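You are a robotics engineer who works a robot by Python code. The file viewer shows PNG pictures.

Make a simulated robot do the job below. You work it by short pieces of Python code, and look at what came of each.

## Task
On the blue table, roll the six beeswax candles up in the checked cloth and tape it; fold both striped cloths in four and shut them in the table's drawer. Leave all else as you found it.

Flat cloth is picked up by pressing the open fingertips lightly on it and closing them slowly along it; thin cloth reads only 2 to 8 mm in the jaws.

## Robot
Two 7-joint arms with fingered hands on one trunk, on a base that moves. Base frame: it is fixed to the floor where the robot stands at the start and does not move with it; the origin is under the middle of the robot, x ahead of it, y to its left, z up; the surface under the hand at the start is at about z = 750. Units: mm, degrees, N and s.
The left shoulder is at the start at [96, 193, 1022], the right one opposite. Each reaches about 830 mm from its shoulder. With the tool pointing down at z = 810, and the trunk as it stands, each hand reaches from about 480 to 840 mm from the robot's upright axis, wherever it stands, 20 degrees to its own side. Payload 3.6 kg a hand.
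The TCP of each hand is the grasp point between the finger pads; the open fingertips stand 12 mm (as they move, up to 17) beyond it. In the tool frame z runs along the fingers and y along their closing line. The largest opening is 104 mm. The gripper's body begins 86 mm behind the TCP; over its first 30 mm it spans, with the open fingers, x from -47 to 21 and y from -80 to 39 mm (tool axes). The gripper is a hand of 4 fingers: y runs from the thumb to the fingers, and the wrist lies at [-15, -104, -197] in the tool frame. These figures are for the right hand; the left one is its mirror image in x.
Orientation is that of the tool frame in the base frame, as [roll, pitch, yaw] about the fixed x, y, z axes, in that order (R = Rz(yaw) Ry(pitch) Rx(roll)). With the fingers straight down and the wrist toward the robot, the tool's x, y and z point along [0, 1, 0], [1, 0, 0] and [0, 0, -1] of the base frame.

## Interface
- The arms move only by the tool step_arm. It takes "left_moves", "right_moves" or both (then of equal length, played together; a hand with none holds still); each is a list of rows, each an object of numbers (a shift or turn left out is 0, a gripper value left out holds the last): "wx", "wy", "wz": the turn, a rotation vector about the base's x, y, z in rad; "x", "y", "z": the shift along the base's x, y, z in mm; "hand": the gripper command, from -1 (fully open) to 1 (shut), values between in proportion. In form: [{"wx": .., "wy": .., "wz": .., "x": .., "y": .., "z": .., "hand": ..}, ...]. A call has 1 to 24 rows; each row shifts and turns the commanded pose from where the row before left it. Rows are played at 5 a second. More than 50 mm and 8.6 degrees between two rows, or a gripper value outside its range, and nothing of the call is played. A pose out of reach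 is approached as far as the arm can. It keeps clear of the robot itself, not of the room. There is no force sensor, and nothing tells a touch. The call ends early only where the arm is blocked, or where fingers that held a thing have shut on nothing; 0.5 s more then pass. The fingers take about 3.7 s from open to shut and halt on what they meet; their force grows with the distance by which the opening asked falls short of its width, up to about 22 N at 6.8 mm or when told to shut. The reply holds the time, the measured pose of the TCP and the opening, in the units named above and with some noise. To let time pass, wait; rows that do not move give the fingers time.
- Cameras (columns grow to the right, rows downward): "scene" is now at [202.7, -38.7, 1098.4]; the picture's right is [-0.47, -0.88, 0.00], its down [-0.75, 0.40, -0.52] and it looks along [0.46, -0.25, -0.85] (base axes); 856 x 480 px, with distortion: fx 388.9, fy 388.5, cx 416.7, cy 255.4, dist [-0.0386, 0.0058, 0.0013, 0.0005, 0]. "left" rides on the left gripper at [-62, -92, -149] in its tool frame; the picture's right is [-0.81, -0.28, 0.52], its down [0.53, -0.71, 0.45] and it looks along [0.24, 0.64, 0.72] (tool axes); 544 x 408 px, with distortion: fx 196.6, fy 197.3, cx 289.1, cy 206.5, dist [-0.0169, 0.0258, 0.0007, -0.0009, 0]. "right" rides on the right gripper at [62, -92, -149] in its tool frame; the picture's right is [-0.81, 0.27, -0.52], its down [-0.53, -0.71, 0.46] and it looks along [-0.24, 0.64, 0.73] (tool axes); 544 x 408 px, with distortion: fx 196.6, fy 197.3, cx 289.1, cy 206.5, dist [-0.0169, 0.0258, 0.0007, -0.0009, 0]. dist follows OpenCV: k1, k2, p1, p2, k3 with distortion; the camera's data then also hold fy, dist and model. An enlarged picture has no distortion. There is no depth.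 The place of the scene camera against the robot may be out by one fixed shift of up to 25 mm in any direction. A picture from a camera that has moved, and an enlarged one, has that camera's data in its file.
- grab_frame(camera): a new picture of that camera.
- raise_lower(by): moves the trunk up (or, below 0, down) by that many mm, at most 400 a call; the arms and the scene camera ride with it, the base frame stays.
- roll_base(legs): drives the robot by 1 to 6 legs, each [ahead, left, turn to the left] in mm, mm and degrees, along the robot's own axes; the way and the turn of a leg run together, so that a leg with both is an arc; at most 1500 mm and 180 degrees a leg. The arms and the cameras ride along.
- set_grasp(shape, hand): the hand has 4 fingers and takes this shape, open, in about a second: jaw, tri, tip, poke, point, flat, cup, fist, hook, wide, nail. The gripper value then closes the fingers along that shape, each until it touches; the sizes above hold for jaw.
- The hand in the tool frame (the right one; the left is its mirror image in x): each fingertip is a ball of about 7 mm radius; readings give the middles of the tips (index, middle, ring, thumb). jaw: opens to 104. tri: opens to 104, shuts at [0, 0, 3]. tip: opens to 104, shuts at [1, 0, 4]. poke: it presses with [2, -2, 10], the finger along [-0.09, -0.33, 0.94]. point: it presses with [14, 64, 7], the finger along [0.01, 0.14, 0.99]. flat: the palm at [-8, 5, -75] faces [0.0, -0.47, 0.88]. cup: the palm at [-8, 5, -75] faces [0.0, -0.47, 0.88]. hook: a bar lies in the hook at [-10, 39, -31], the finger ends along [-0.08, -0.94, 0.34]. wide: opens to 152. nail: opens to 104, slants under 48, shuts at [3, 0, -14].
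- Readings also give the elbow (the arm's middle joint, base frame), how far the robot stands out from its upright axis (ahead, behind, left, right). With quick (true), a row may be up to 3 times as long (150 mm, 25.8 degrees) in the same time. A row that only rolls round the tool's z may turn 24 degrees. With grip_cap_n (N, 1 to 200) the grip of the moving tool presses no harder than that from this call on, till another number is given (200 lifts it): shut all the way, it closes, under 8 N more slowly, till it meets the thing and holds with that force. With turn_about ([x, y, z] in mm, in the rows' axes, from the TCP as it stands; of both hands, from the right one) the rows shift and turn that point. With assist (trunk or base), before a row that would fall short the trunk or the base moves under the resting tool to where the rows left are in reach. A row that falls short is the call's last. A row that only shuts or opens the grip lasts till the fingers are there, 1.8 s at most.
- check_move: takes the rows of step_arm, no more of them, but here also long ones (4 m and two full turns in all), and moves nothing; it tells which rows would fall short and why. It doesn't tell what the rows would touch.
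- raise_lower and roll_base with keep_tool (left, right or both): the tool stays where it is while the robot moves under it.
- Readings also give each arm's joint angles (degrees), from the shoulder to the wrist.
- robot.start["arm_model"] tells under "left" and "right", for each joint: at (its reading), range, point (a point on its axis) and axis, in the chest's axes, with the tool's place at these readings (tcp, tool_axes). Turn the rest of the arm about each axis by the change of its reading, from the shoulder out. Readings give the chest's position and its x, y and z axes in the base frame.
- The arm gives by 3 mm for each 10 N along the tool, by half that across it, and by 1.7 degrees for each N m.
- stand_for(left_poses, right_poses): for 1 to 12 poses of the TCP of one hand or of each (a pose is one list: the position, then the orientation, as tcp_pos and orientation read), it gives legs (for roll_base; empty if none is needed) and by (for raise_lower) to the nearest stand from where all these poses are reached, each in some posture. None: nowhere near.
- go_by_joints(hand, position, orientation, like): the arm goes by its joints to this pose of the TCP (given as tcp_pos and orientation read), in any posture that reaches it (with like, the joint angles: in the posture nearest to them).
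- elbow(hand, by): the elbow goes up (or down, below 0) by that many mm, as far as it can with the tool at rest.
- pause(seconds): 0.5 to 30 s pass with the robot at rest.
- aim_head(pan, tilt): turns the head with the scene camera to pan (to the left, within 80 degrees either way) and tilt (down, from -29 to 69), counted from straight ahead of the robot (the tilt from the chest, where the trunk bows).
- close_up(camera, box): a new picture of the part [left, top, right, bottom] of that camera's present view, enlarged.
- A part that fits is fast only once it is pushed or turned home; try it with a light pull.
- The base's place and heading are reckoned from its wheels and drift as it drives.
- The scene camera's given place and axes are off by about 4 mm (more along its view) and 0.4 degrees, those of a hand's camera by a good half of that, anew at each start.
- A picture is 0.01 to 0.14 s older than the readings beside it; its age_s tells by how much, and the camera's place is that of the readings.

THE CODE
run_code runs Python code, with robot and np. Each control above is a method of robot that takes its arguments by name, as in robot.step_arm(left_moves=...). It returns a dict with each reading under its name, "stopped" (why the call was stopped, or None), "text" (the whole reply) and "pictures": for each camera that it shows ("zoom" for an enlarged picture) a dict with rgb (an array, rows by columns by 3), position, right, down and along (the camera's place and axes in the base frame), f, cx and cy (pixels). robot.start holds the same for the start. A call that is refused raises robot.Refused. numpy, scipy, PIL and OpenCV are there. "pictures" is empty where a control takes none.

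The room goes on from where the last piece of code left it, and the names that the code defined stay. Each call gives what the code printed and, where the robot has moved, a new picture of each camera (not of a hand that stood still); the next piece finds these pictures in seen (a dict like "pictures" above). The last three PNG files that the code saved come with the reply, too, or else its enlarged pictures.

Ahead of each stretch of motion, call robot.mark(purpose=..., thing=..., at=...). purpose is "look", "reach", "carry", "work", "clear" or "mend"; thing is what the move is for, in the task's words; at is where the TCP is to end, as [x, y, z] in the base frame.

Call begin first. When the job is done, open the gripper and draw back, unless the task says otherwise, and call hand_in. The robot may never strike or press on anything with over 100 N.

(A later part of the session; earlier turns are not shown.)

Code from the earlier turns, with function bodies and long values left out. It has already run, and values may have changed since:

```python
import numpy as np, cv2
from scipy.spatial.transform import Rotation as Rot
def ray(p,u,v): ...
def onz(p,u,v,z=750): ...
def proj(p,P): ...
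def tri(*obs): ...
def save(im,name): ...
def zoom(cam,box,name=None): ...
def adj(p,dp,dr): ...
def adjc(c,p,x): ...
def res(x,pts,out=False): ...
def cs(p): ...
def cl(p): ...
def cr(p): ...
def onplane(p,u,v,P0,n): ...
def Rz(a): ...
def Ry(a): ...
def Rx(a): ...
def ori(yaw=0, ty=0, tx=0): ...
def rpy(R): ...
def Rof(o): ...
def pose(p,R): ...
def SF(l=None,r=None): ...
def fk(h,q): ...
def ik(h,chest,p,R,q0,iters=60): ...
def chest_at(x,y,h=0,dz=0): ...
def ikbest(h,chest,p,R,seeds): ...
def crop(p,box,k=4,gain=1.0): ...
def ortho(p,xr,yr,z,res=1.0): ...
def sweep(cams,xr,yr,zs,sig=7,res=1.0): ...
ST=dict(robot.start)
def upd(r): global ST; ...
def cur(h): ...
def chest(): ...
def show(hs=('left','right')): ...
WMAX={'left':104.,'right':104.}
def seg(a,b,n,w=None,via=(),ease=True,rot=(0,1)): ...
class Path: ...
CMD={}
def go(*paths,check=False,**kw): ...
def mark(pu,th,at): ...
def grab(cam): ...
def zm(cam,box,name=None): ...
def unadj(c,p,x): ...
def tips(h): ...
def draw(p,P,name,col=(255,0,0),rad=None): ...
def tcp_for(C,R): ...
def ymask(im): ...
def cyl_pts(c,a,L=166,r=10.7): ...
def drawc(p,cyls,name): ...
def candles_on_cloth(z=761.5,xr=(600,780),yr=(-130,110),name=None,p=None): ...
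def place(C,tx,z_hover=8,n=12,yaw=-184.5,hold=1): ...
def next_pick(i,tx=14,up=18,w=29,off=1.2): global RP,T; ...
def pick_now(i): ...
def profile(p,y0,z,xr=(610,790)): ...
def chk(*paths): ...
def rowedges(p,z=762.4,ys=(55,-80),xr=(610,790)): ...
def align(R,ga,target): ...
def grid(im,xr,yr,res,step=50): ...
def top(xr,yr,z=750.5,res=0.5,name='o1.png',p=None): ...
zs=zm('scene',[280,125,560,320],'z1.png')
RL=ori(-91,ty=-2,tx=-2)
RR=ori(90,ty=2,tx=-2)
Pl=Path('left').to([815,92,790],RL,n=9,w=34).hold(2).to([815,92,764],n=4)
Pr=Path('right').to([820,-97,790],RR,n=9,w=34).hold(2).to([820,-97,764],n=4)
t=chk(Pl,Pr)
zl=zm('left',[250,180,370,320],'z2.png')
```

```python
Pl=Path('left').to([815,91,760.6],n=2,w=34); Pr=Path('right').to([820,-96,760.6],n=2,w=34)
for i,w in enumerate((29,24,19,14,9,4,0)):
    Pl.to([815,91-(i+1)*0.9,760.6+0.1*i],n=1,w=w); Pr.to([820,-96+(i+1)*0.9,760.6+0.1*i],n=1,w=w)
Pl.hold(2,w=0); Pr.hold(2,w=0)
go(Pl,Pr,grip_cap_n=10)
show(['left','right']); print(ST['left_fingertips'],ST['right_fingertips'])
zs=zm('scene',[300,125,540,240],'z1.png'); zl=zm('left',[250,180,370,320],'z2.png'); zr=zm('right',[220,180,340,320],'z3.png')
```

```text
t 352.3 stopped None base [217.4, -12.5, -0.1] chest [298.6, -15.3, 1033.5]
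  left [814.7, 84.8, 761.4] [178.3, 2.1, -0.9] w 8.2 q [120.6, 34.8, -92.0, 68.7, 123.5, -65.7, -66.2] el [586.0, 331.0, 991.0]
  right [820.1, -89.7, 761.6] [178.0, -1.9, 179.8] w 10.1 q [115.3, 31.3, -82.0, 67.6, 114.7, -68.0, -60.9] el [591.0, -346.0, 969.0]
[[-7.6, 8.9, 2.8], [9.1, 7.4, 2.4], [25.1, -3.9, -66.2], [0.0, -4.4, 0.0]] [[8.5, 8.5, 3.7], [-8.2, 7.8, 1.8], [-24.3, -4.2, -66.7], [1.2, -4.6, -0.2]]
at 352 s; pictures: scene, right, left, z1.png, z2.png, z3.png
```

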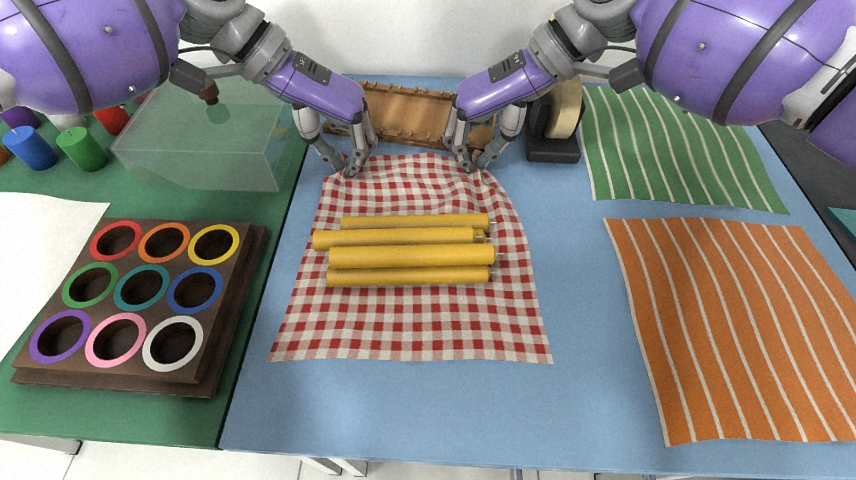

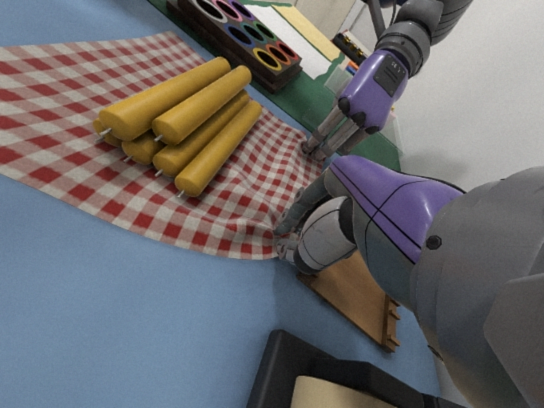

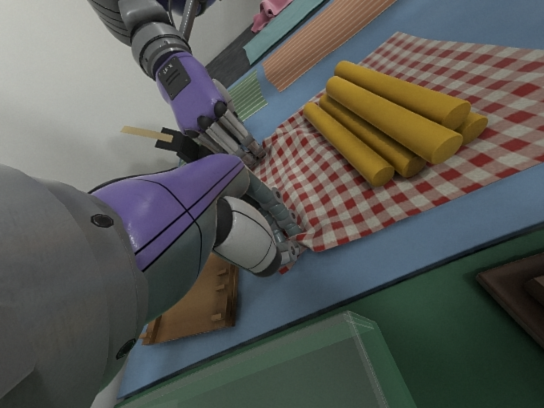

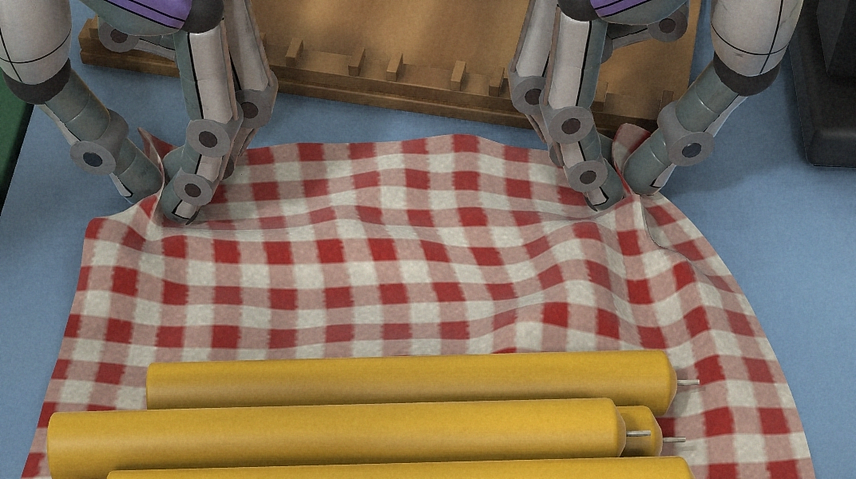

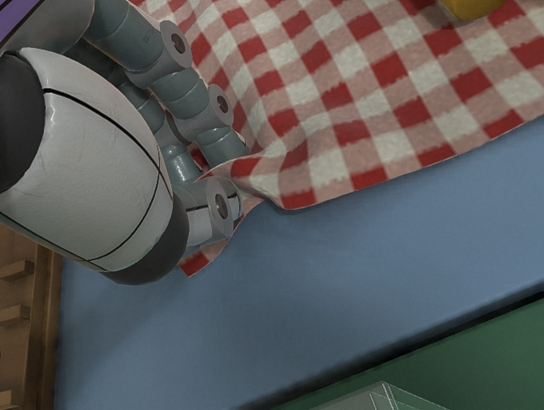

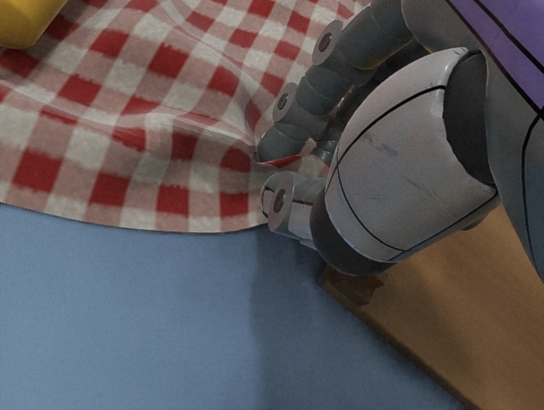

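```python
Pl=Path('left').to([790,87,763],n=5,via=[[803,86,768]]).hold(1,w=10).hold(1,w=18).hold(1,w=26).hold(1).to([800,84,812],ori(-91,ty=-12,tx=-2),n=5,w=60)
Pr=Path('right').to([793,-93,763],n=5,via=[[807,-91,768]]).hold(1,w=10).hold(1,w=18).hold(1,w=26).hold(1).to([800,-93,812],ori(90,ty=12,tx=-2),n=5,w=60)
t=chk(Pl,Pr)
if 'every row' in t:
    mark('mend','checked cloth',[805,-100,762])
    go(Pl,Pr)
    upd(robot.set_grasp(shape='tip',hand='left')); upd(robot.set_grasp(shape='tip',hand='right'))
show(['left','right'])
zs=zm('scene',[295,140,535,275],'z1.png'); zl=zm('left',[250,170,400,340],'z2.png'); zr=zm('right',[190,170,340,340],'z3.png')
```

```text
every row is in reach
left fingertips at the last pose, as now bent (base frame): [[791.0, 75.0, 811.0], [808.0, 75.0, 808.0], [839.0, 89.0, 871.0], [800.0, 89.0, 810.0]]
right fingertips at the last pose, as now bent (base frame): [[792.0, -84.0, 810.0], [809.0, -85.0, 808.0], [838.0, -99.0, 870.0], [799.0, -98.0, 811.0]]
t 358.1 stopped None base [217.4, -12.5, -0.1] chest [298.6, -15.2, 1033.7]
  left [799.9, 83.9, 811.9] [178.0, 12.0, -1.5] w 97.5 q [124.8, 31.7, -91.1, 62.3, 129.4, -78.4, -61.7] el [596.0, 316.0, 1011.0]
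  right [799.7, -92.2, 811.2] [177.9, -11.7, -179.8] w 92.8 q [119.8, 29.8, -81.3, 63.9, 121.0, -79.2, -55.8] el [598.0, -338.0, 991.0]
at 360 s; pictures: scene, right, left, z1.png, z2.png, z3.png
```

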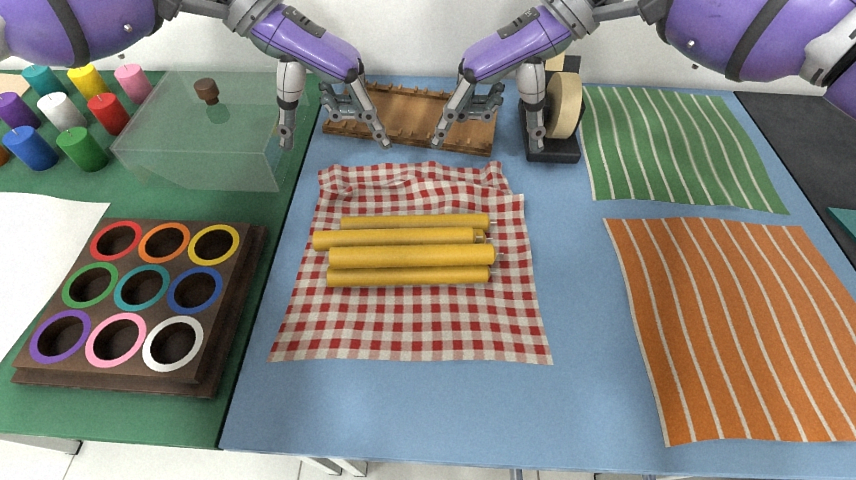

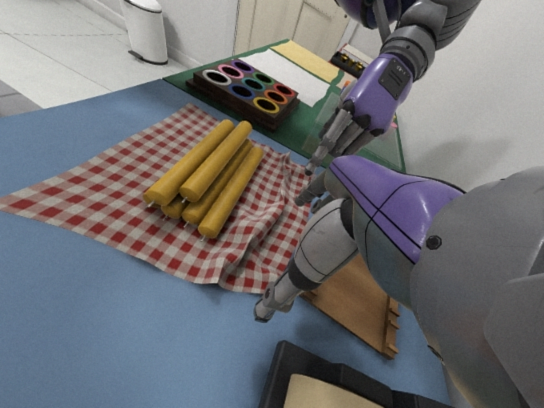

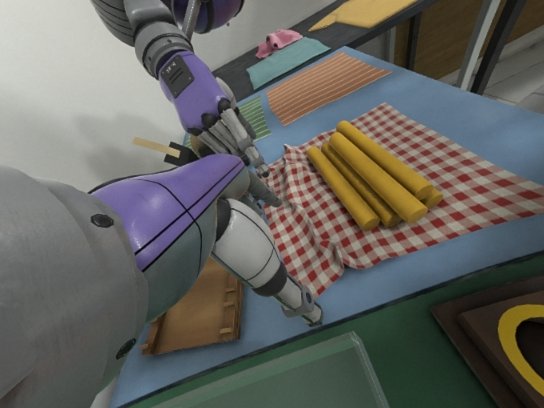

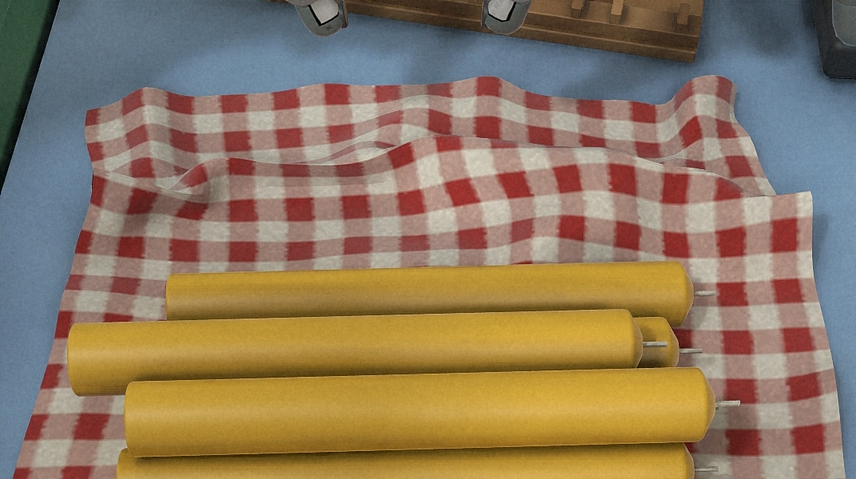

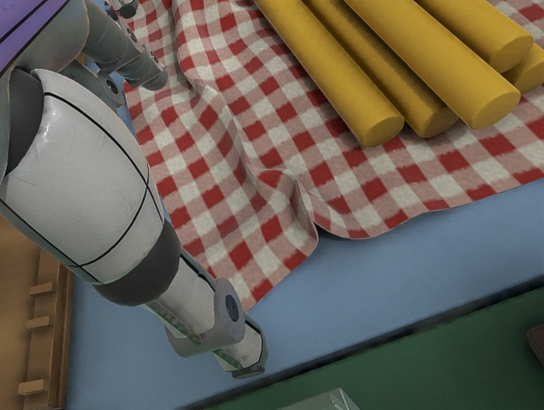

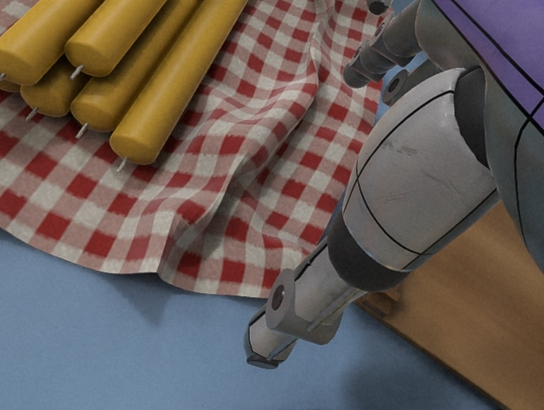

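```python
for n,(u,v,z) in {'FL':(86,111,753),'Lcrest':(146,88,764),'Lin':(200,97,752.5),'Rin':(655,105,752.5),'Rcrest':(715,76,766),'Rout':(736,85,758),'Rside':(745,135,752.5)}.items(): print(n,onz(zs,u,v,z).round(1))
print(tri((zs,86,111),(zl,246,311)))
for k,(u,v,z) in {'b4L':(168,296,762.5),'b4R':(692,293,762.5),'b3R':(679,351,762.5),'t2L':(72,360,781.5),'t2R':(642,344,781.5),'t1L':(129,419,781.5),'t1R':(716,404,781.5),'b1R':(694,469,762.5)}.items(): print(k,onz(zs,u,v,z).round(1))
```

```text
FL [812.9 119.2 753. ]
Lcrest [813.4  95.1 764. ]
Lin [821.1  77.7 752.5]
Rin [818.  -92.8 752.5]
Rcrest [ 818.9 -113.   766. ]
Rout [ 822.9 -122.7  758. ]
Rside [ 802.5 -124.6  752.5]
(array([805.6, 118.3, 758.5]), [1.6, 1.6])
b4L [717.5  76.6 762.5]
b4R [719.7 -94.9 762.5]
b3R [696.  -88.3 762.5]
t2L [677.5  97.9 781.5]
t2R [684.4 -73.1 781.5]
t1L [656.4  78.2 781.5]
t1R [662.6 -92.9 781.5]
b1R [651.9 -88.4 762.5]
at 360 s; pictures: none, as the robot has not moved
```

```python
RL=ori(-91,ty=-14,tx=-1.5); RR=ori(90,ty=12,tx=-1.5)
Pl=Path('left').to([803,95,788],RL,n=10,w=29).hold(2).to([803,95,760.8],n=4)
Pr=Path('right').to([808,-107,788],RR,n=10,w=29).hold(2).to([808,-107,760.8],n=4)
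for i,w in enumerate((24,19,14,9,4,0)):
    Pl.to([803,95-(i+1)*0.5,760.8],n=1,w=w); Pr.to([808,-107+(i+1)*0.3,760.8],n=1,w=w)
Pl.hold(2,w=0); Pr.hold(2,w=0)
t=chk(Pl,Pr)
if 'every row' in t:
    mark('reach','checked cloth',[808,-105,761])
    go(Pl,Pr,grip_cap_n=10)
show(['left','right']); print(ST['left_fingertips'],ST['right_fingertips'])
zs=zm('scene',[295,140,535,275],'z1.png'); zl=zm('left',[250,190,360,310],'z2.png'); zr=zm('right',[225,190,335,310],'z3.png')
```

```text
every row is in reach
left fingertips at the last pose, as now bent (base frame): [[801.0, 34.0, 759.0], [824.0, 97.0, 804.0], [841.0, 99.0, 808.0], [804.0, 151.0, 757.0]]
right fingertips at the last pose, as now bent (base frame): [[807.0, -48.0, 760.0], [827.0, -111.0, 805.0], [845.0, -114.0, 809.0], [808.0, -166.0, 758.0]]
t 367.5 stopped None base [217.4, -12.5, -0.1] chest [298.5, -15.2, 1033.5]
  left [803.7, 91.2, 761.1] [178.3, 14.1, -1.4] w 12.9 q [120.3, 28.7, -93.0, 55.0, 130.1, -78.4, -67.3] el [601.0, 301.0, 987.0]
  right [808.2, -106.2, 761.1] [178.6, -12.3, -179.6] w 10.5 q [116.1, 27.8, -83.3, 56.9, 120.9, -78.6, -62.8] el [600.0, -328.0, 971.0]
[[-1.3, 8.2, 2.4], [7.8, -2.7, -58.9], [25.8, -3.2, -65.9], [-0.6, -7.1, 0.5]] [[2.0, 7.4, 1.7], [-8.8, -1.6, -58.9], [-24.9, -5.4, -66.6], [0.6, -7.9, 1.0]]
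at 368 s; pictures: scene, right, left, z1.png, z2.png, z3.png
```

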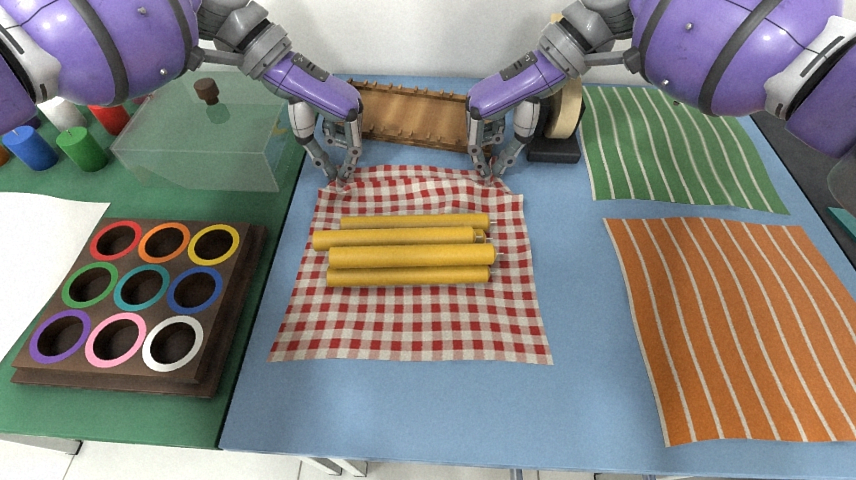

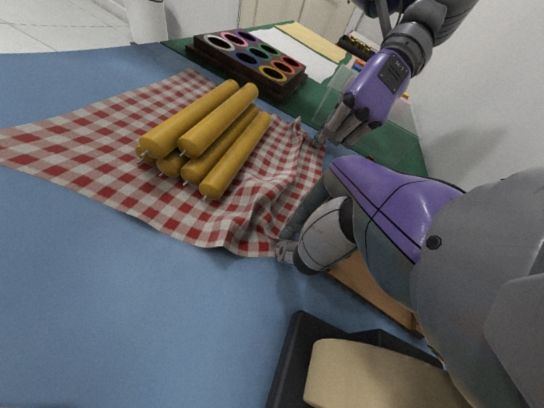

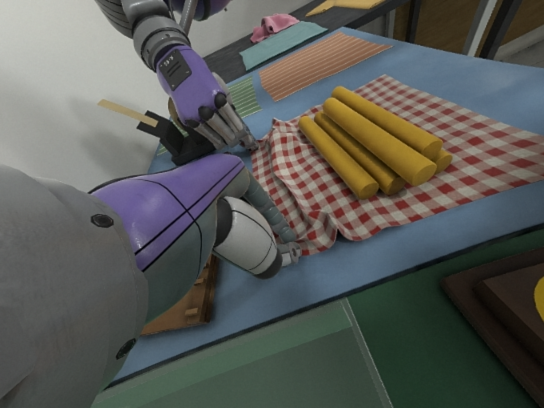

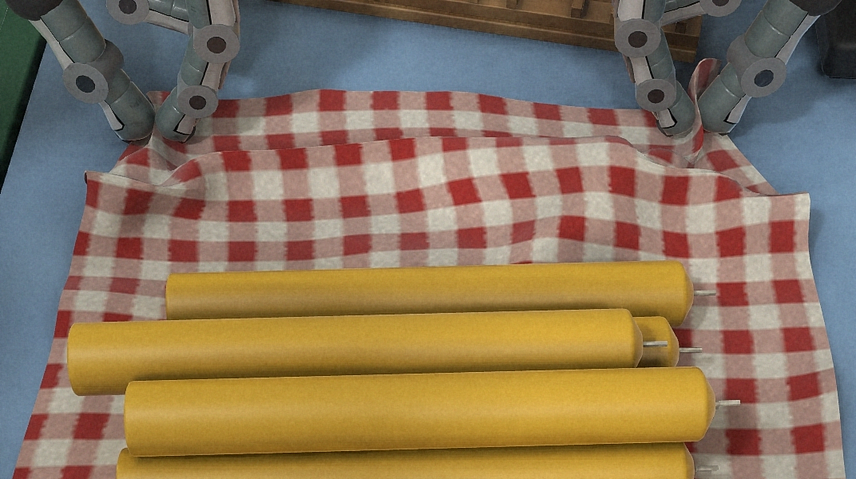

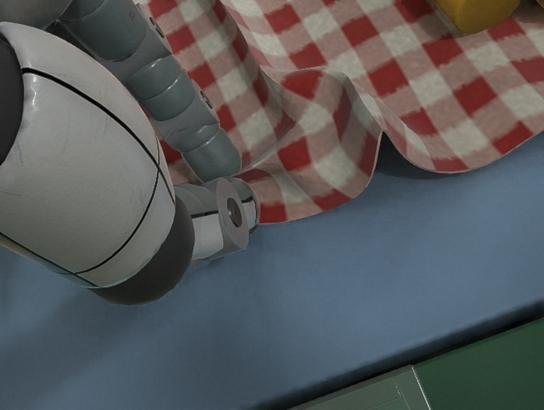

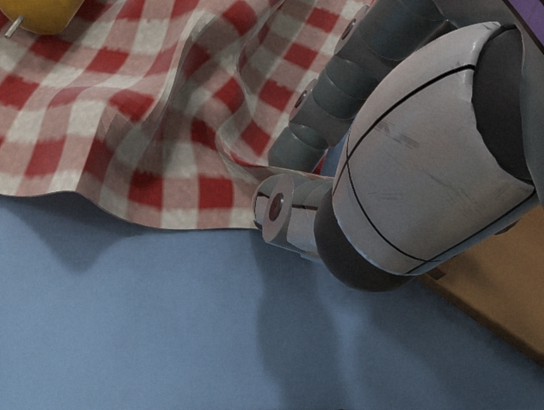

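```python
from scipy.spatial import ConvexHull
def taut(P,circ,start):
    # length of a string from 'start' (under the first circle) over the circles to P, going up on the far side
    pts=[np.array(start,float),np.array(P,float)]
    for c in circ: pts+= [np.array(c)+12*np.array([np.cos(a),np.sin(a)]) for a in np.linspace(0,2*np.pi,72,endpoint=False)]
    pts=np.array(pts); pts[0,1]=min(pts[:,1])-0.01
    v=list(ConvexHull(pts).vertices); i=v.index(0); v=v[i:]+v[:i]; L=0
    if 1 not in v: return None
    for a,b in zip(v,v[1:]):
        L+=np.linalg.norm(pts[a]-pts[b])
        if b==1: return round(L,1)
circ=[(718.5,763),(681,782),(659,782),(648,763)]
for P in [(795,795),(770,835),(730,858),(695,853),(665,835),(648,812),(638,798),(630,788),(625,780),(622,772)]: print(P,taut(P,circ,(718.5,751)))
Pl=Path('left').to([700,91,855],ori(-91,ty=14,tx=-6),n=12,via=[[793,91,797],[768,91,835],[732,91,856]])
Pr=Path('right').to([704,-106,855],ori(90,ty=-14,tx=-6),n=12,via=[[797,-106,797],[772,-106,835],[736,-106,856]])
t=chk(Pl,Pr)
if 'every row' in t:
    mark('work','checked cloth',[632,-106,790])
    go(Pl,Pr)
show(['left','right']); print(ST['left_fingertips'],ST['right_fingertips'])
zs=zm('scene',[280,110,560,310],'z1.png'); zl=zm('left',[250,130,470,350],'z2.png'); zr=zm('right',[110,130,330,350],'z3.png')
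```

```text
(795, 795) 88.5
(770, 835) 100.7
(730, 858) 113.8
(695, 853) 115.7
(665, 835) 117.0
(648, 812) 117.1
(638, 798) 122.9
(630, 788) 131.4
(625, 780) 138.6
(622, 772) 145.1
every row is in reach
left fingertips at the last pose, as now bent (base frame): [[699.0, 83.0, 853.0], [693.0, 101.0, 913.0], [708.0, 103.0, 924.0], [699.0, 98.0, 852.0]]
right fingertips at the last pose, as now bent (base frame): [[703.0, -99.0, 853.0], [699.0, -114.0, 914.0], [713.0, -118.0, 924.0], [704.0, -114.0, 853.0]]
t 370.4 stopped None base [217.3, -12.5, -0.1] chest [298.8, -15.2, 1032.6]
  left [699.6, 92.0, 854.6] [173.8, -13.9, 0.7] w 12.9 q [132.5, 62.5, -93.5, 118.9, 110.7, -48.0, -45.3] el [485.0, 440.0, 1036.0]
  right [703.9, -106.1, 855.1] [174.0, 13.7, 178.5] w 10.5 q [121.6, 59.0, -80.2, 118.4, 103.4, -53.0, -38.6] el [500.0, -461.0, 1009.0]
[[-1.3, 8.2, 2.4], [7.8, -2.7, -58.9], [25.8, -3.2, -65.9], [-0.6, -7.1, 0.5]] [[1.2, 6.7, 2.0], [-8.8, -1.6, -58.9], [-24.9, -5.4, -66.6], [0.6, -7.9, 1.0]]
at 371 s; pictures: scene, right, left, z1.png, z2.png, z3.png
```

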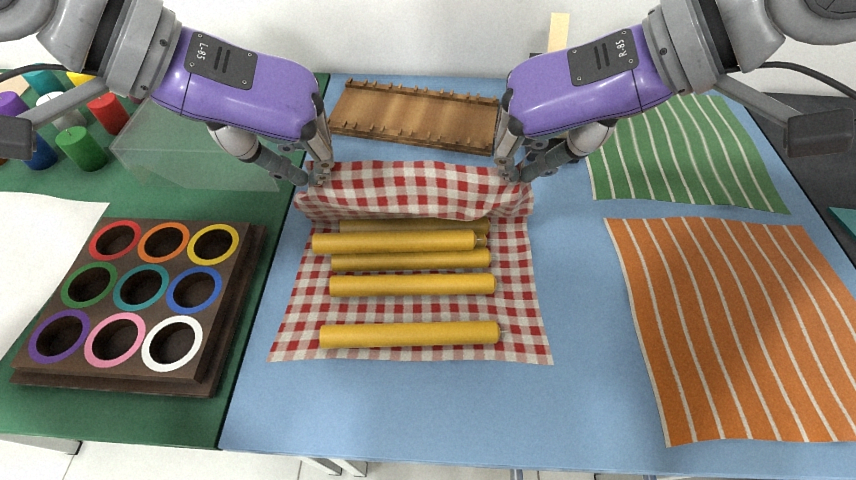

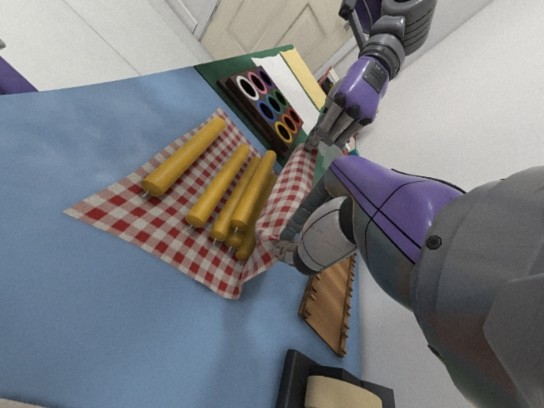

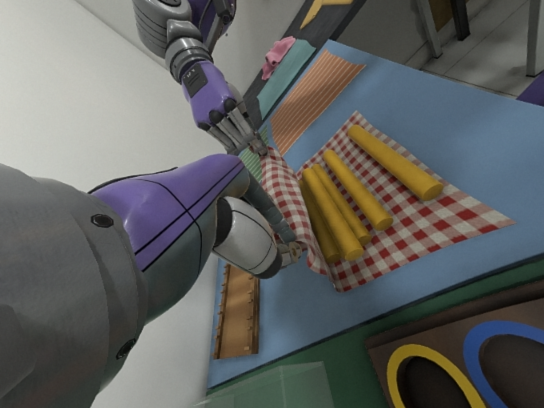

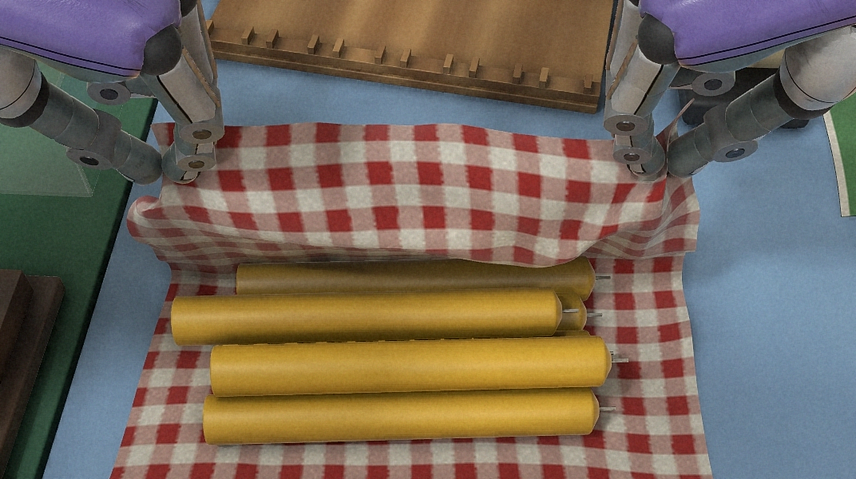

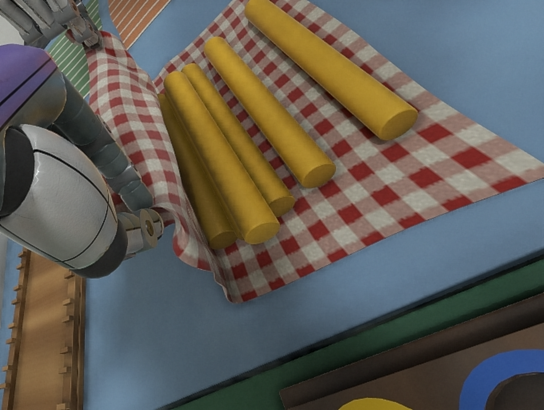

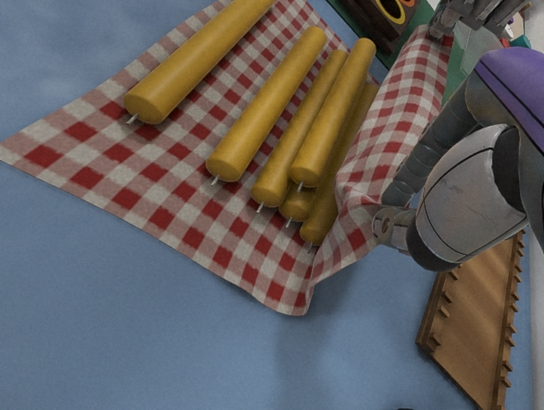

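```python
s1=grab('scene'); save(s1['rgb'],'s.png')
zs=zm('scene',[260,150,580,390],'z1.png'); zr=zm('right',[100,120,300,300],'z2.png')
```

```text
at 371 s; pictures: s.png, z1.png, z2.png
```

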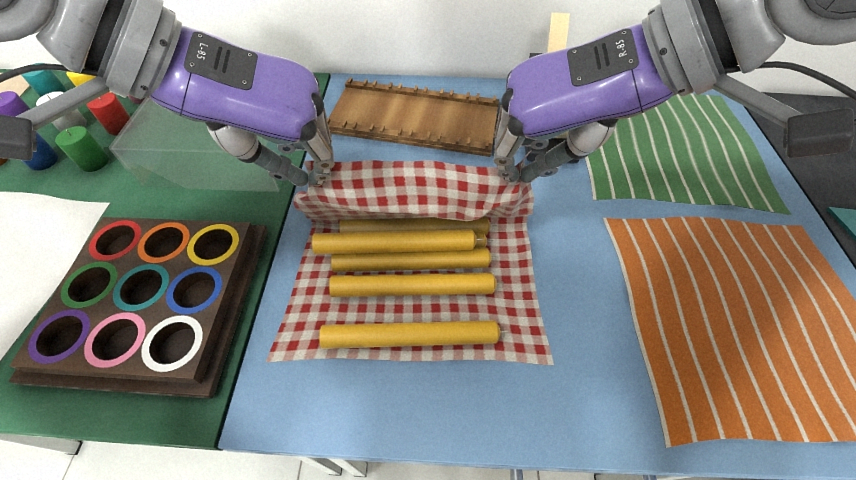

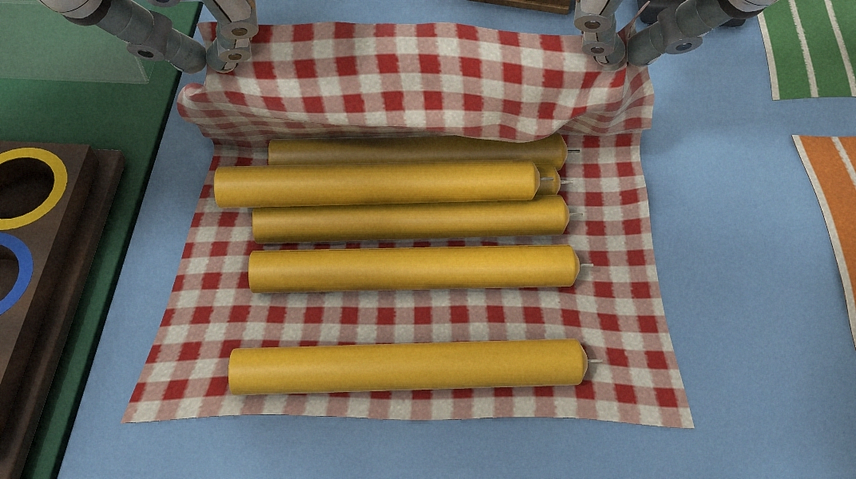

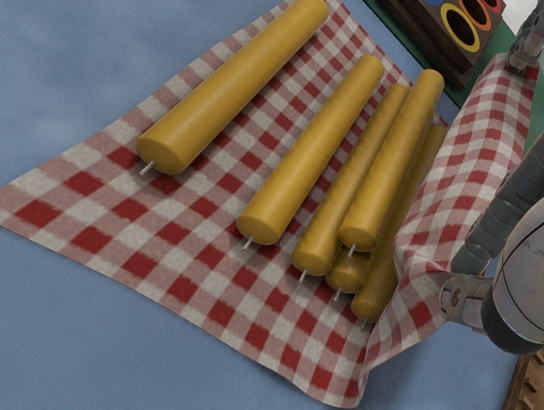

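```python
Pl=Path('left').to([812,93,762.5],ori(-91,ty=2,tx=-2),n=12,via=[[742,92,840],[785,92,808]]).hold(1,w=10).hold(1,w=18).hold(1,w=26).hold(1).to([808,92,812],n=4,w=50)
Pr=Path('right').to([816,-108,762.5],ori(90,ty=-2,tx=-2),n=12,via=[[746,-106,840],[789,-107,808]]).hold(1,w=10).hold(1,w=18).hold(1,w=26).hold(1).to([812,-104,812],n=4,w=50)
Pl.to([745,85,850],ori(-50),n=7,w=90); Pr.to([700,-70,850],ori(45),n=7,w=90)
t=chk(Pl,Pr)
if 'every row' in t:
    mark('mend','six beeswax candles',[582,-25,766])
    go(Pl,Pr)
    upd(robot.roll_base(legs=[[-62,0,0]]))
    upd(robot.set_grasp(shape='wide',hand='left')); WMAX['left']=152.
    upd(robot.set_grasp(shape='jaw',hand='right'))
    CMD['left']=cur('left'); CMD['right']=cur('right')
show(['left','right'])
pt=top((520,880),(-170,150),z=762.5,res=0.45,name='o1.png')
```

```text
every row is in reach
left fingertips at the last pose, as now bent (base frame): [[750.0, 78.0, 848.0], [749.0, 92.0, 909.0], [762.0, 104.0, 916.0], [740.0, 89.0, 849.0]]
right fingertips at the last pose, as now bent (base frame): [[704.0, -64.0, 848.0], [706.0, -77.0, 909.0], [715.0, -91.0, 916.0], [695.0, -75.0, 849.0]]
t 381.5 stopped None base [156.2, -16.4, -0.1] chest [235.5, -14.9, 1034.6]
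  left [682.8, 84.8, 849.7] [179.8, -0.1, 39.8] w 151.7 q [142.7, 52.6, -105.2, 114.1, 89.8, -47.3, 13.1] el [457.0, 408.0, 1073.0]
  right [638.1, -69.0, 849.5] [179.8, 0.1, 134.9] w 100.6 q [132.1, 49.5, -91.3, 125.4, 73.1, -59.0, 36.8] el [475.0, -426.0, 1043.0]
at 382 s; pictures: scene, right, left, o1.png
```

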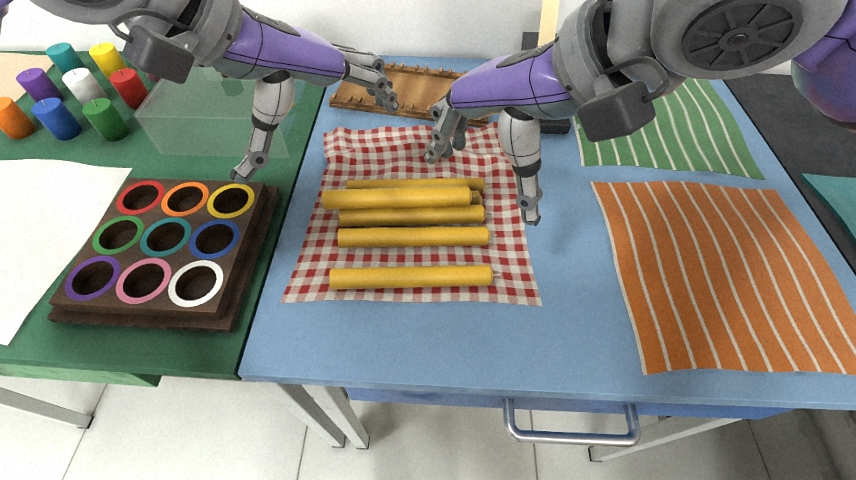

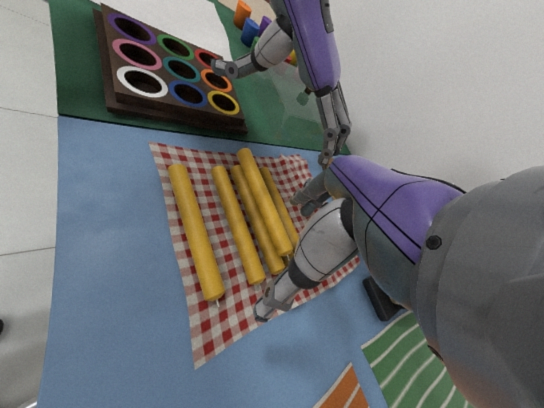

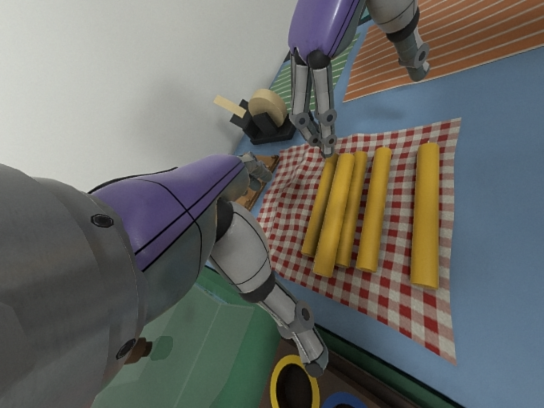

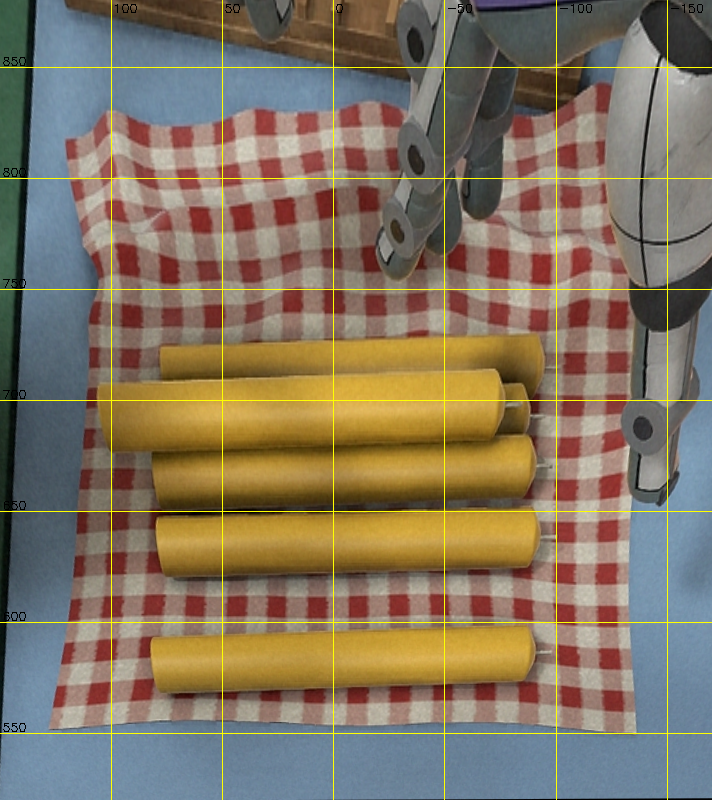

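```python
zs=zm('scene',[305,170,515,300],'z1.png'); zl=zm('left',[290,135,460,300],'z2.png')
```

```text
at 382 s; pictures: z1.png, z2.png
```

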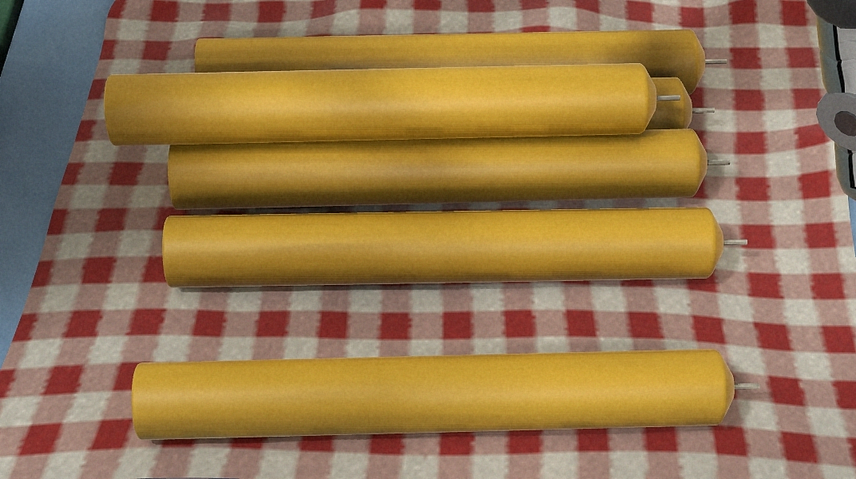

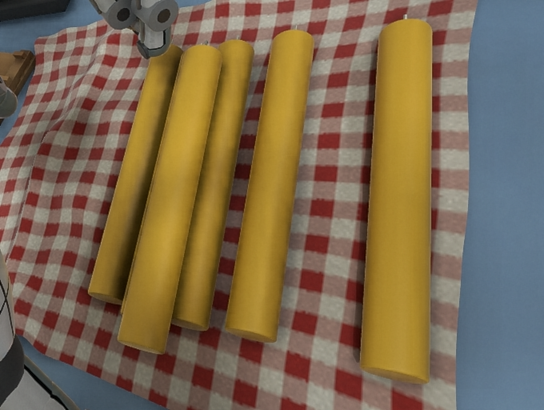

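```python
E={}
for k,(a,b,z) in {'b1':((137,401),(735,386),762.5),'t1':((167,251),(724,242),762.5),'b2':((172,174),(708,162),762.5),'t2':((108,109),(657,98),781.3),'b3':(None,(693,111),762.5),'b4':((197,68),(705,62),762.5)}.items():
    E[k]=(onz(zs,*a,z) if a else None,onz(zs,*b,z)); print(k,E[k][0].round(1) if a else None,E[k][1].round(1))
for k,(u,v,z) in {'b1':(394,373,762.5),'t1':(250,334,762.5),'b2':(186,322,762.5),'t2':(142,345,781.3),'b4':(110,296,762.5)}.items(): print('leftcam',k,onz(zl,u,v,z).round(1))
Pr=Path('right').to([584,-24,800],ori(2),n=10,w=32).to([584,-24,766],n=3).to([600,-24,820],n=3).to([712,-24,800],ori(2,tx=27),n=6); chk(Pr)
Pl=Path('left').to([674,48,800],ori(1),n=8).to([674,48,763],n=3); chk(Pl)
```

```text
b1 [580.4  80.1 762.5] [586.3 -91.2 762.5]
t1 [633.8  77.7 762.5] [638.2 -93.4 762.5]
b2 [664.3  79.6 762.5] [670.3 -91.6 762.5]
t2 [674.7  97.7 781.3] [680.5 -73.8 781.3]
b3 None [692.2 -88.8 762.5]
b4 [710.5  76.4 762.5] [714.4 -95.  762.5]
leftcam b1 [583.6  79.2 762.5]
leftcam t1 [636.8  77.1 762.5]
leftcam b2 [666.4  78.3 762.5]
leftcam t2 [676.8  95.9 781.3]
leftcam b4 [710.3  74.1 762.5]
every row is in reach
right fingertips at the last pose, as now bent (base frame): [[760.0, -16.0, 771.0], [757.0, -33.0, 772.0], [757.0, -49.0, 776.0], [658.0, -26.0, 825.0]]
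every row is in reach
left fingertips at the last pose, as now bent (base frame): [[756.0, 44.0, 778.0], [757.0, 61.0, 776.0], [758.0, 78.0, 780.0], [591.0, 47.0, 779.0]]
at 382 s; pictures: scene
```

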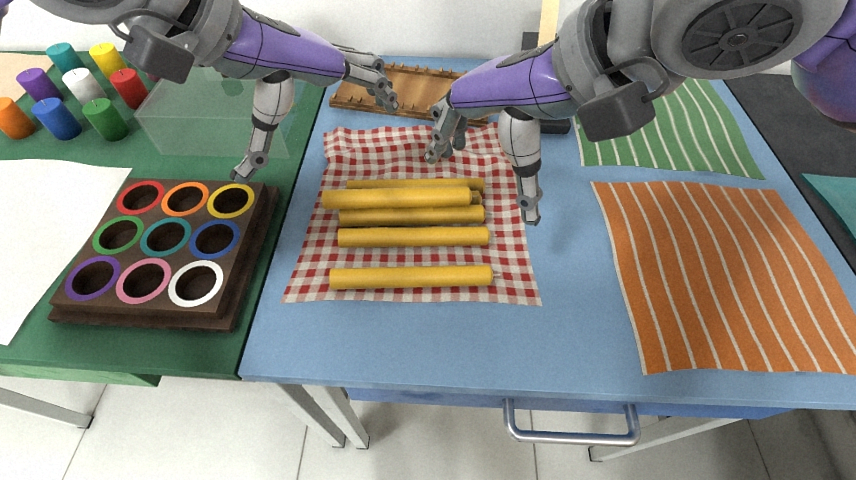

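```python
Pr=Path('right').to([584.5,-24,790],ori(2),n=13,w=33).hold(1).to([584.5,-24,766],n=3,w=33).hold(1,w=27).hold(1,w=21).hold(1,w=16).hold(1)
Pl=Path('left').to([700,100,850],ori(-25),n=10,w=116)
mark('mend','six beeswax candles',[584.5,-24,766])
if 'every row' in chk(Pl,Pr): go(Pl,Pr,grip_cap_n=200)
show(['right']); print(tips('right').round(1))
Pr=Path('right').to([725,-26,830],ori(2,tx=27),n=10,via=[[595,-24,812],[660,-25,835]],rot=(0.15,1))
Pl=Path('left').hold(5).to([673,49,800],ori(1.5,ty=-3),n=9,w=114)
if ST['right_width']>15 and 'every row' in chk(Pl,Pr):
    mark('mend','six beeswax candles',[710,-26,788]); go(Pl,Pr)
show(['left','right']); print(tips('left').round(1)); print(tips('right').round(1))
```

```text
every row is in reach
left fingertips at the last pose, as now bent (base frame): [[772.0, 60.0, 865.0], [780.0, 75.0, 863.0], [788.0, 90.0, 867.0], [625.0, 135.0, 866.0]]
right fingertips at the last pose, as now bent (base frame): [[640.0, -16.0, 762.0], [638.0, -33.0, 761.0], [635.0, -49.0, 764.0], [526.0, -26.0, 764.0]]
t 387.6 stopped None base [156.2, -16.4, -0.1] chest [235.4, -14.9, 1035.2]
  right [584.2, -24.4, 766.3] [179.8, 0.0, 92.0] w 19.1 q [121.7, 27.2, -99.0, 134.3, 43.2, -95.6, 105.6] el [541.0, -324.0, 993.0]
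[[599.4 -18.  762.6]
 [600.  -35.5 762.4]
 [599.1 -51.9 766.9]
 [568.6 -24.  764.6]]
every row is in reach
left fingertips at the last pose, as now bent (base frame): [[738.0, 45.0, 801.0], [738.0, 62.0, 798.0], [738.0, 78.0, 802.0], [607.0, 47.0, 801.0]]
right fingertips at the last pose, as now bent (base frame): [[737.0, -19.0, 819.0], [738.0, -36.0, 819.0], [739.0, -53.0, 823.0], [710.0, -25.0, 835.0]]
t 390.9 stopped None base [156.2, -16.4, -0.1] chest [235.8, -15.0, 1034.2]
  left [673.3, 48.7, 799.8] [180.0, 2.6, 91.7] w 114.7 q [138.1, 37.4, -107.9, 123.7, 53.1, -74.6, 97.3] el [513.0, 345.0, 1066.0]
  right [724.7, -26.0, 829.8] [-153.0, -0.3, 92.1] w 17.2 q [127.8, 18.4, -85.8, 79.3, 81.7, -89.2, 58.6] el [557.0, -279.0, 1030.0]
[[736.2  44.6 800.3]
 [737.9  61.3 797.4]
 [737.8  77.8 801.4]
 [607.7  46.8 800.2]]
[[735.5 -20.  819.4]
 [737.  -37.1 819.2]
 [738.4 -53.5 823.9]
 [707.8 -26.5 834.4]]
at 391 s; pictures: scene, right, left
```

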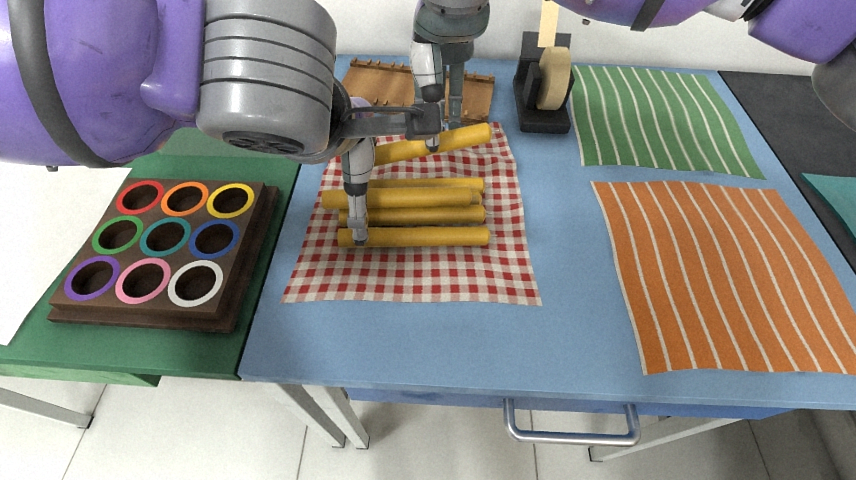

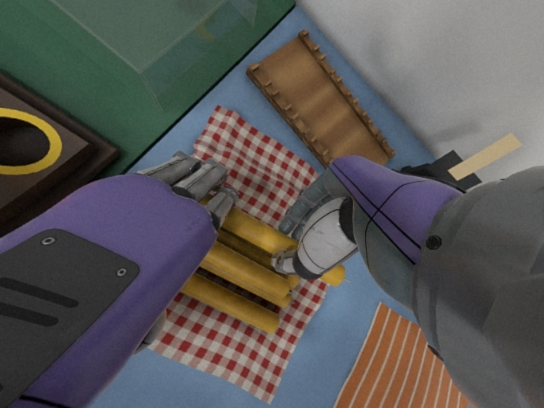

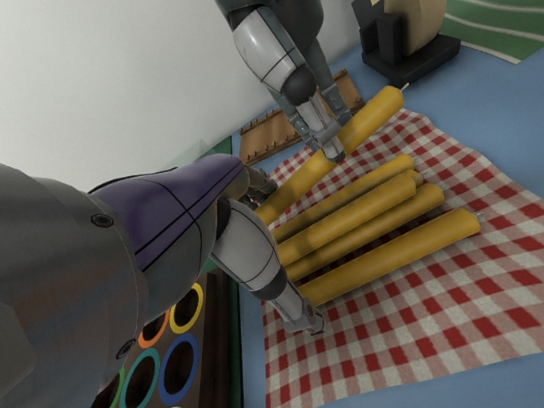

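```python
zs=zm('scene',[360,100,520,200],'z1.png'); zl=zm('left',[245,70,425,240],'z2.png'); zr=zm('right',[190,180,370,310],'z3.png')
```

```text
at 391 s; pictures: z1.png, z2.png, z3.png
```

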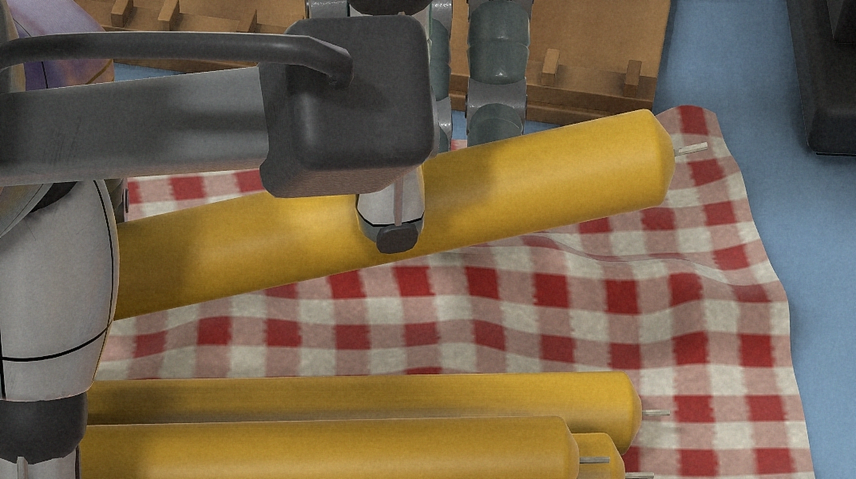

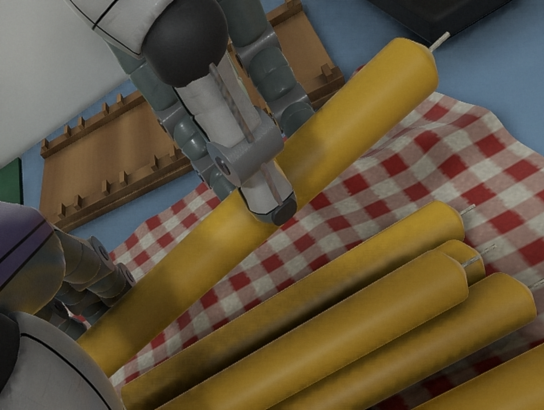

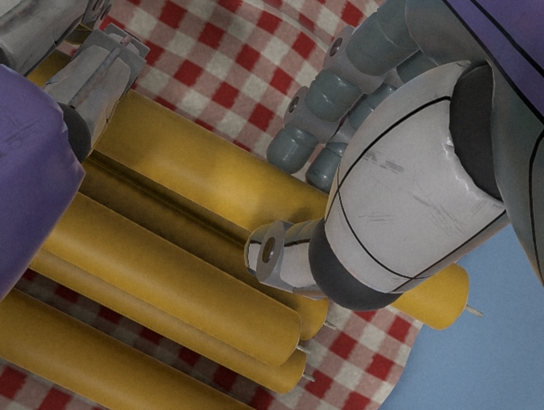

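```python
Wk,r=tri((zs,676,153),(zl,430,50),(zr,466,308)); print(Wk.round(1),r)
def plane(p,a,b):
    o,w1=ray(p,*a); o,w2=ray(p,*b); n=np.cross(w1,w2); return n/np.linalg.norm(n)
Ns=np.array([plane(zs,(676,153),(130,269)),plane(zl,(430,50),(115,335)),plane(zr,(466,308),(125,128))])
d=np.linalg.svd(Ns)[2][-1]; d*=np.sign(d[1]); print(d.round(3),(Ns@d).round(3))
for s in (65,86,140,171): print(s,(Wk+d*s).round(1))
print(ST['right_width'],ST['right_fingertips'])
```

```text
[725.2 -92.1 837.9] [0.9, 1.2, 0.7]
[-0.1  1.  -0.2] [ 0. -0.  0.]
65 [720.6 -28.6 824.9]
86 [719.2  -8.1 820.7]
140 [715.4  44.7 809.9]
171 [713.2  75.  803.7]
17.2 [[5.5, 14.5, 4.3], [-11.6, 15.4, 4.0], [-28.0, 13.9, -0.6], [0.1, -17.1, 3.6]]
at 391 s; pictures: none, as the robot has not moved
```

```python
pr,Rr=cur('right')
dt=np.array([-np.sin(np.radians(2)),np.cos(np.radians(2)),0])
ax_=np.cross(d,dt); Rfix=Rot.from_rotvec(ax_/np.linalg.norm(ax_)*np.arccos(d@dt)).as_matrix()
Rp=Rfix@Rr
gp=Wk+d*((pr-Wk)@d); off=Rr.T@(gp-pr); print('candle axis point in tool',off.round(1),'along',((pr-Wk)@d).round(1))
tgt=np.array([706,-26,815.]); 
Pr=Path('right').to(tgt-Rp@off,Rp,n=6)
Pl=Path('left').hold(3).to([673,49,763.3],n=5,w=114)
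for w,x,z in [(107,672,764.6),(101,672,765.4),(95,674.8,766.2),(89,677.7,766.8),(84,678,767.3),(82,678,767.8)]:
    Pl.to([x,49,z],n=1,w=w).hold(1)
if 'every row' in chk(Pl,Pr): go(Pl,Pr)
show(['left','right']); print(tips('left').round(1)); print(tips('right').round(1))
zs=zm('scene',[310,125,520,260],'z1.png'); zl=zm('left',[245,70,505,320],'z2.png'); zr=zm('right',[150,170,370,340],'z3.png')
```

```text
candle axis point in tool [-1.2 -1.4  6.5] along 66.3
every row is in reach
left fingertips at the last pose, as now bent (base frame): [[741.0, 45.0, 768.0], [741.0, 62.0, 765.0], [742.0, 79.0, 769.0], [613.0, 48.0, 769.0]]
right fingertips at the last pose, as now bent (base frame): [[722.0, -18.0, 811.0], [723.0, -35.0, 807.0], [723.0, -52.0, 808.0], [694.0, -27.0, 825.0]]
STOPPED stopped in row 3 (right hand): the held thing left the tool; the commanded pose is now the measured one t: 391.8
left_tcp_pos: [673.3, 48.9, 800.1]
left_orientation: [-180.0, 2.5, 91.6]
left_width: 114.7
left_shape: wide
left_fingertips: [[-6.0, 62.8, -0.2], [10.8, 64.9, 1.9], [27.1, 65.3, -2.8], [0.0, -65.6, -0.4]]
left_joint angles: [138.2, 37.5, -107.9, 123.7, 53.2, -74.5, 97.2]
left_elbow: [513.0, 345.0, 1066.0]
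right_tcp_pos: [718.9, -25.8, 826.3]
right_orientation: [-152.7, -5.0, 90.9]
right_width: 14.8
right_shape: jaw
right_fingertips: [[5.5, 14.5, 4.3], [-11.1, 15.9, 3.2], [-27.3, 14.5, -0.2], [-0.4, -16.4, 2.6]]
right_joint angles: [125.8, 21.7, -83.9, 82.7, 82.4, -86.5, 60.3]
right_el
t 391.8 stopped stopped in row 3 (right hand): the held thing left the tool; the commanded pose is now the measured one base [156.2, -16.4, -0.1] chest [235.6, -15.1, 1034.2]
  left [673.3, 48.9, 800.1] [-180.0, 2.5, 91.6] w 114.7 q [138.2, 37.5, -107.9, 123.7, 53.2, -74.5, 97.2] el [513.0, 345.0, 1066.0]
  right [718.9, -25.8, 826.3] [-152.7, -5.0, 90.9] w 14.8 q [125.8, 21.7, -83.9, 82.7, 82.4, -86.5, 60.3] el [552.0, -296.0, 1020.0]
[[736.2  44.7 800.6]
 [737.9  61.4 797.7]
 [737.8  77.9 801.7]
 [607.7  47.1 800.5]]
[[729.7 -19.2 816.3]
 [731.7 -35.8 815.2]
 [732.3 -52.2 817.5]
 [703.1 -26.9 831.5]]
at 392 s; pictures: scene, right, z1.png, z2.png, z3.png
```

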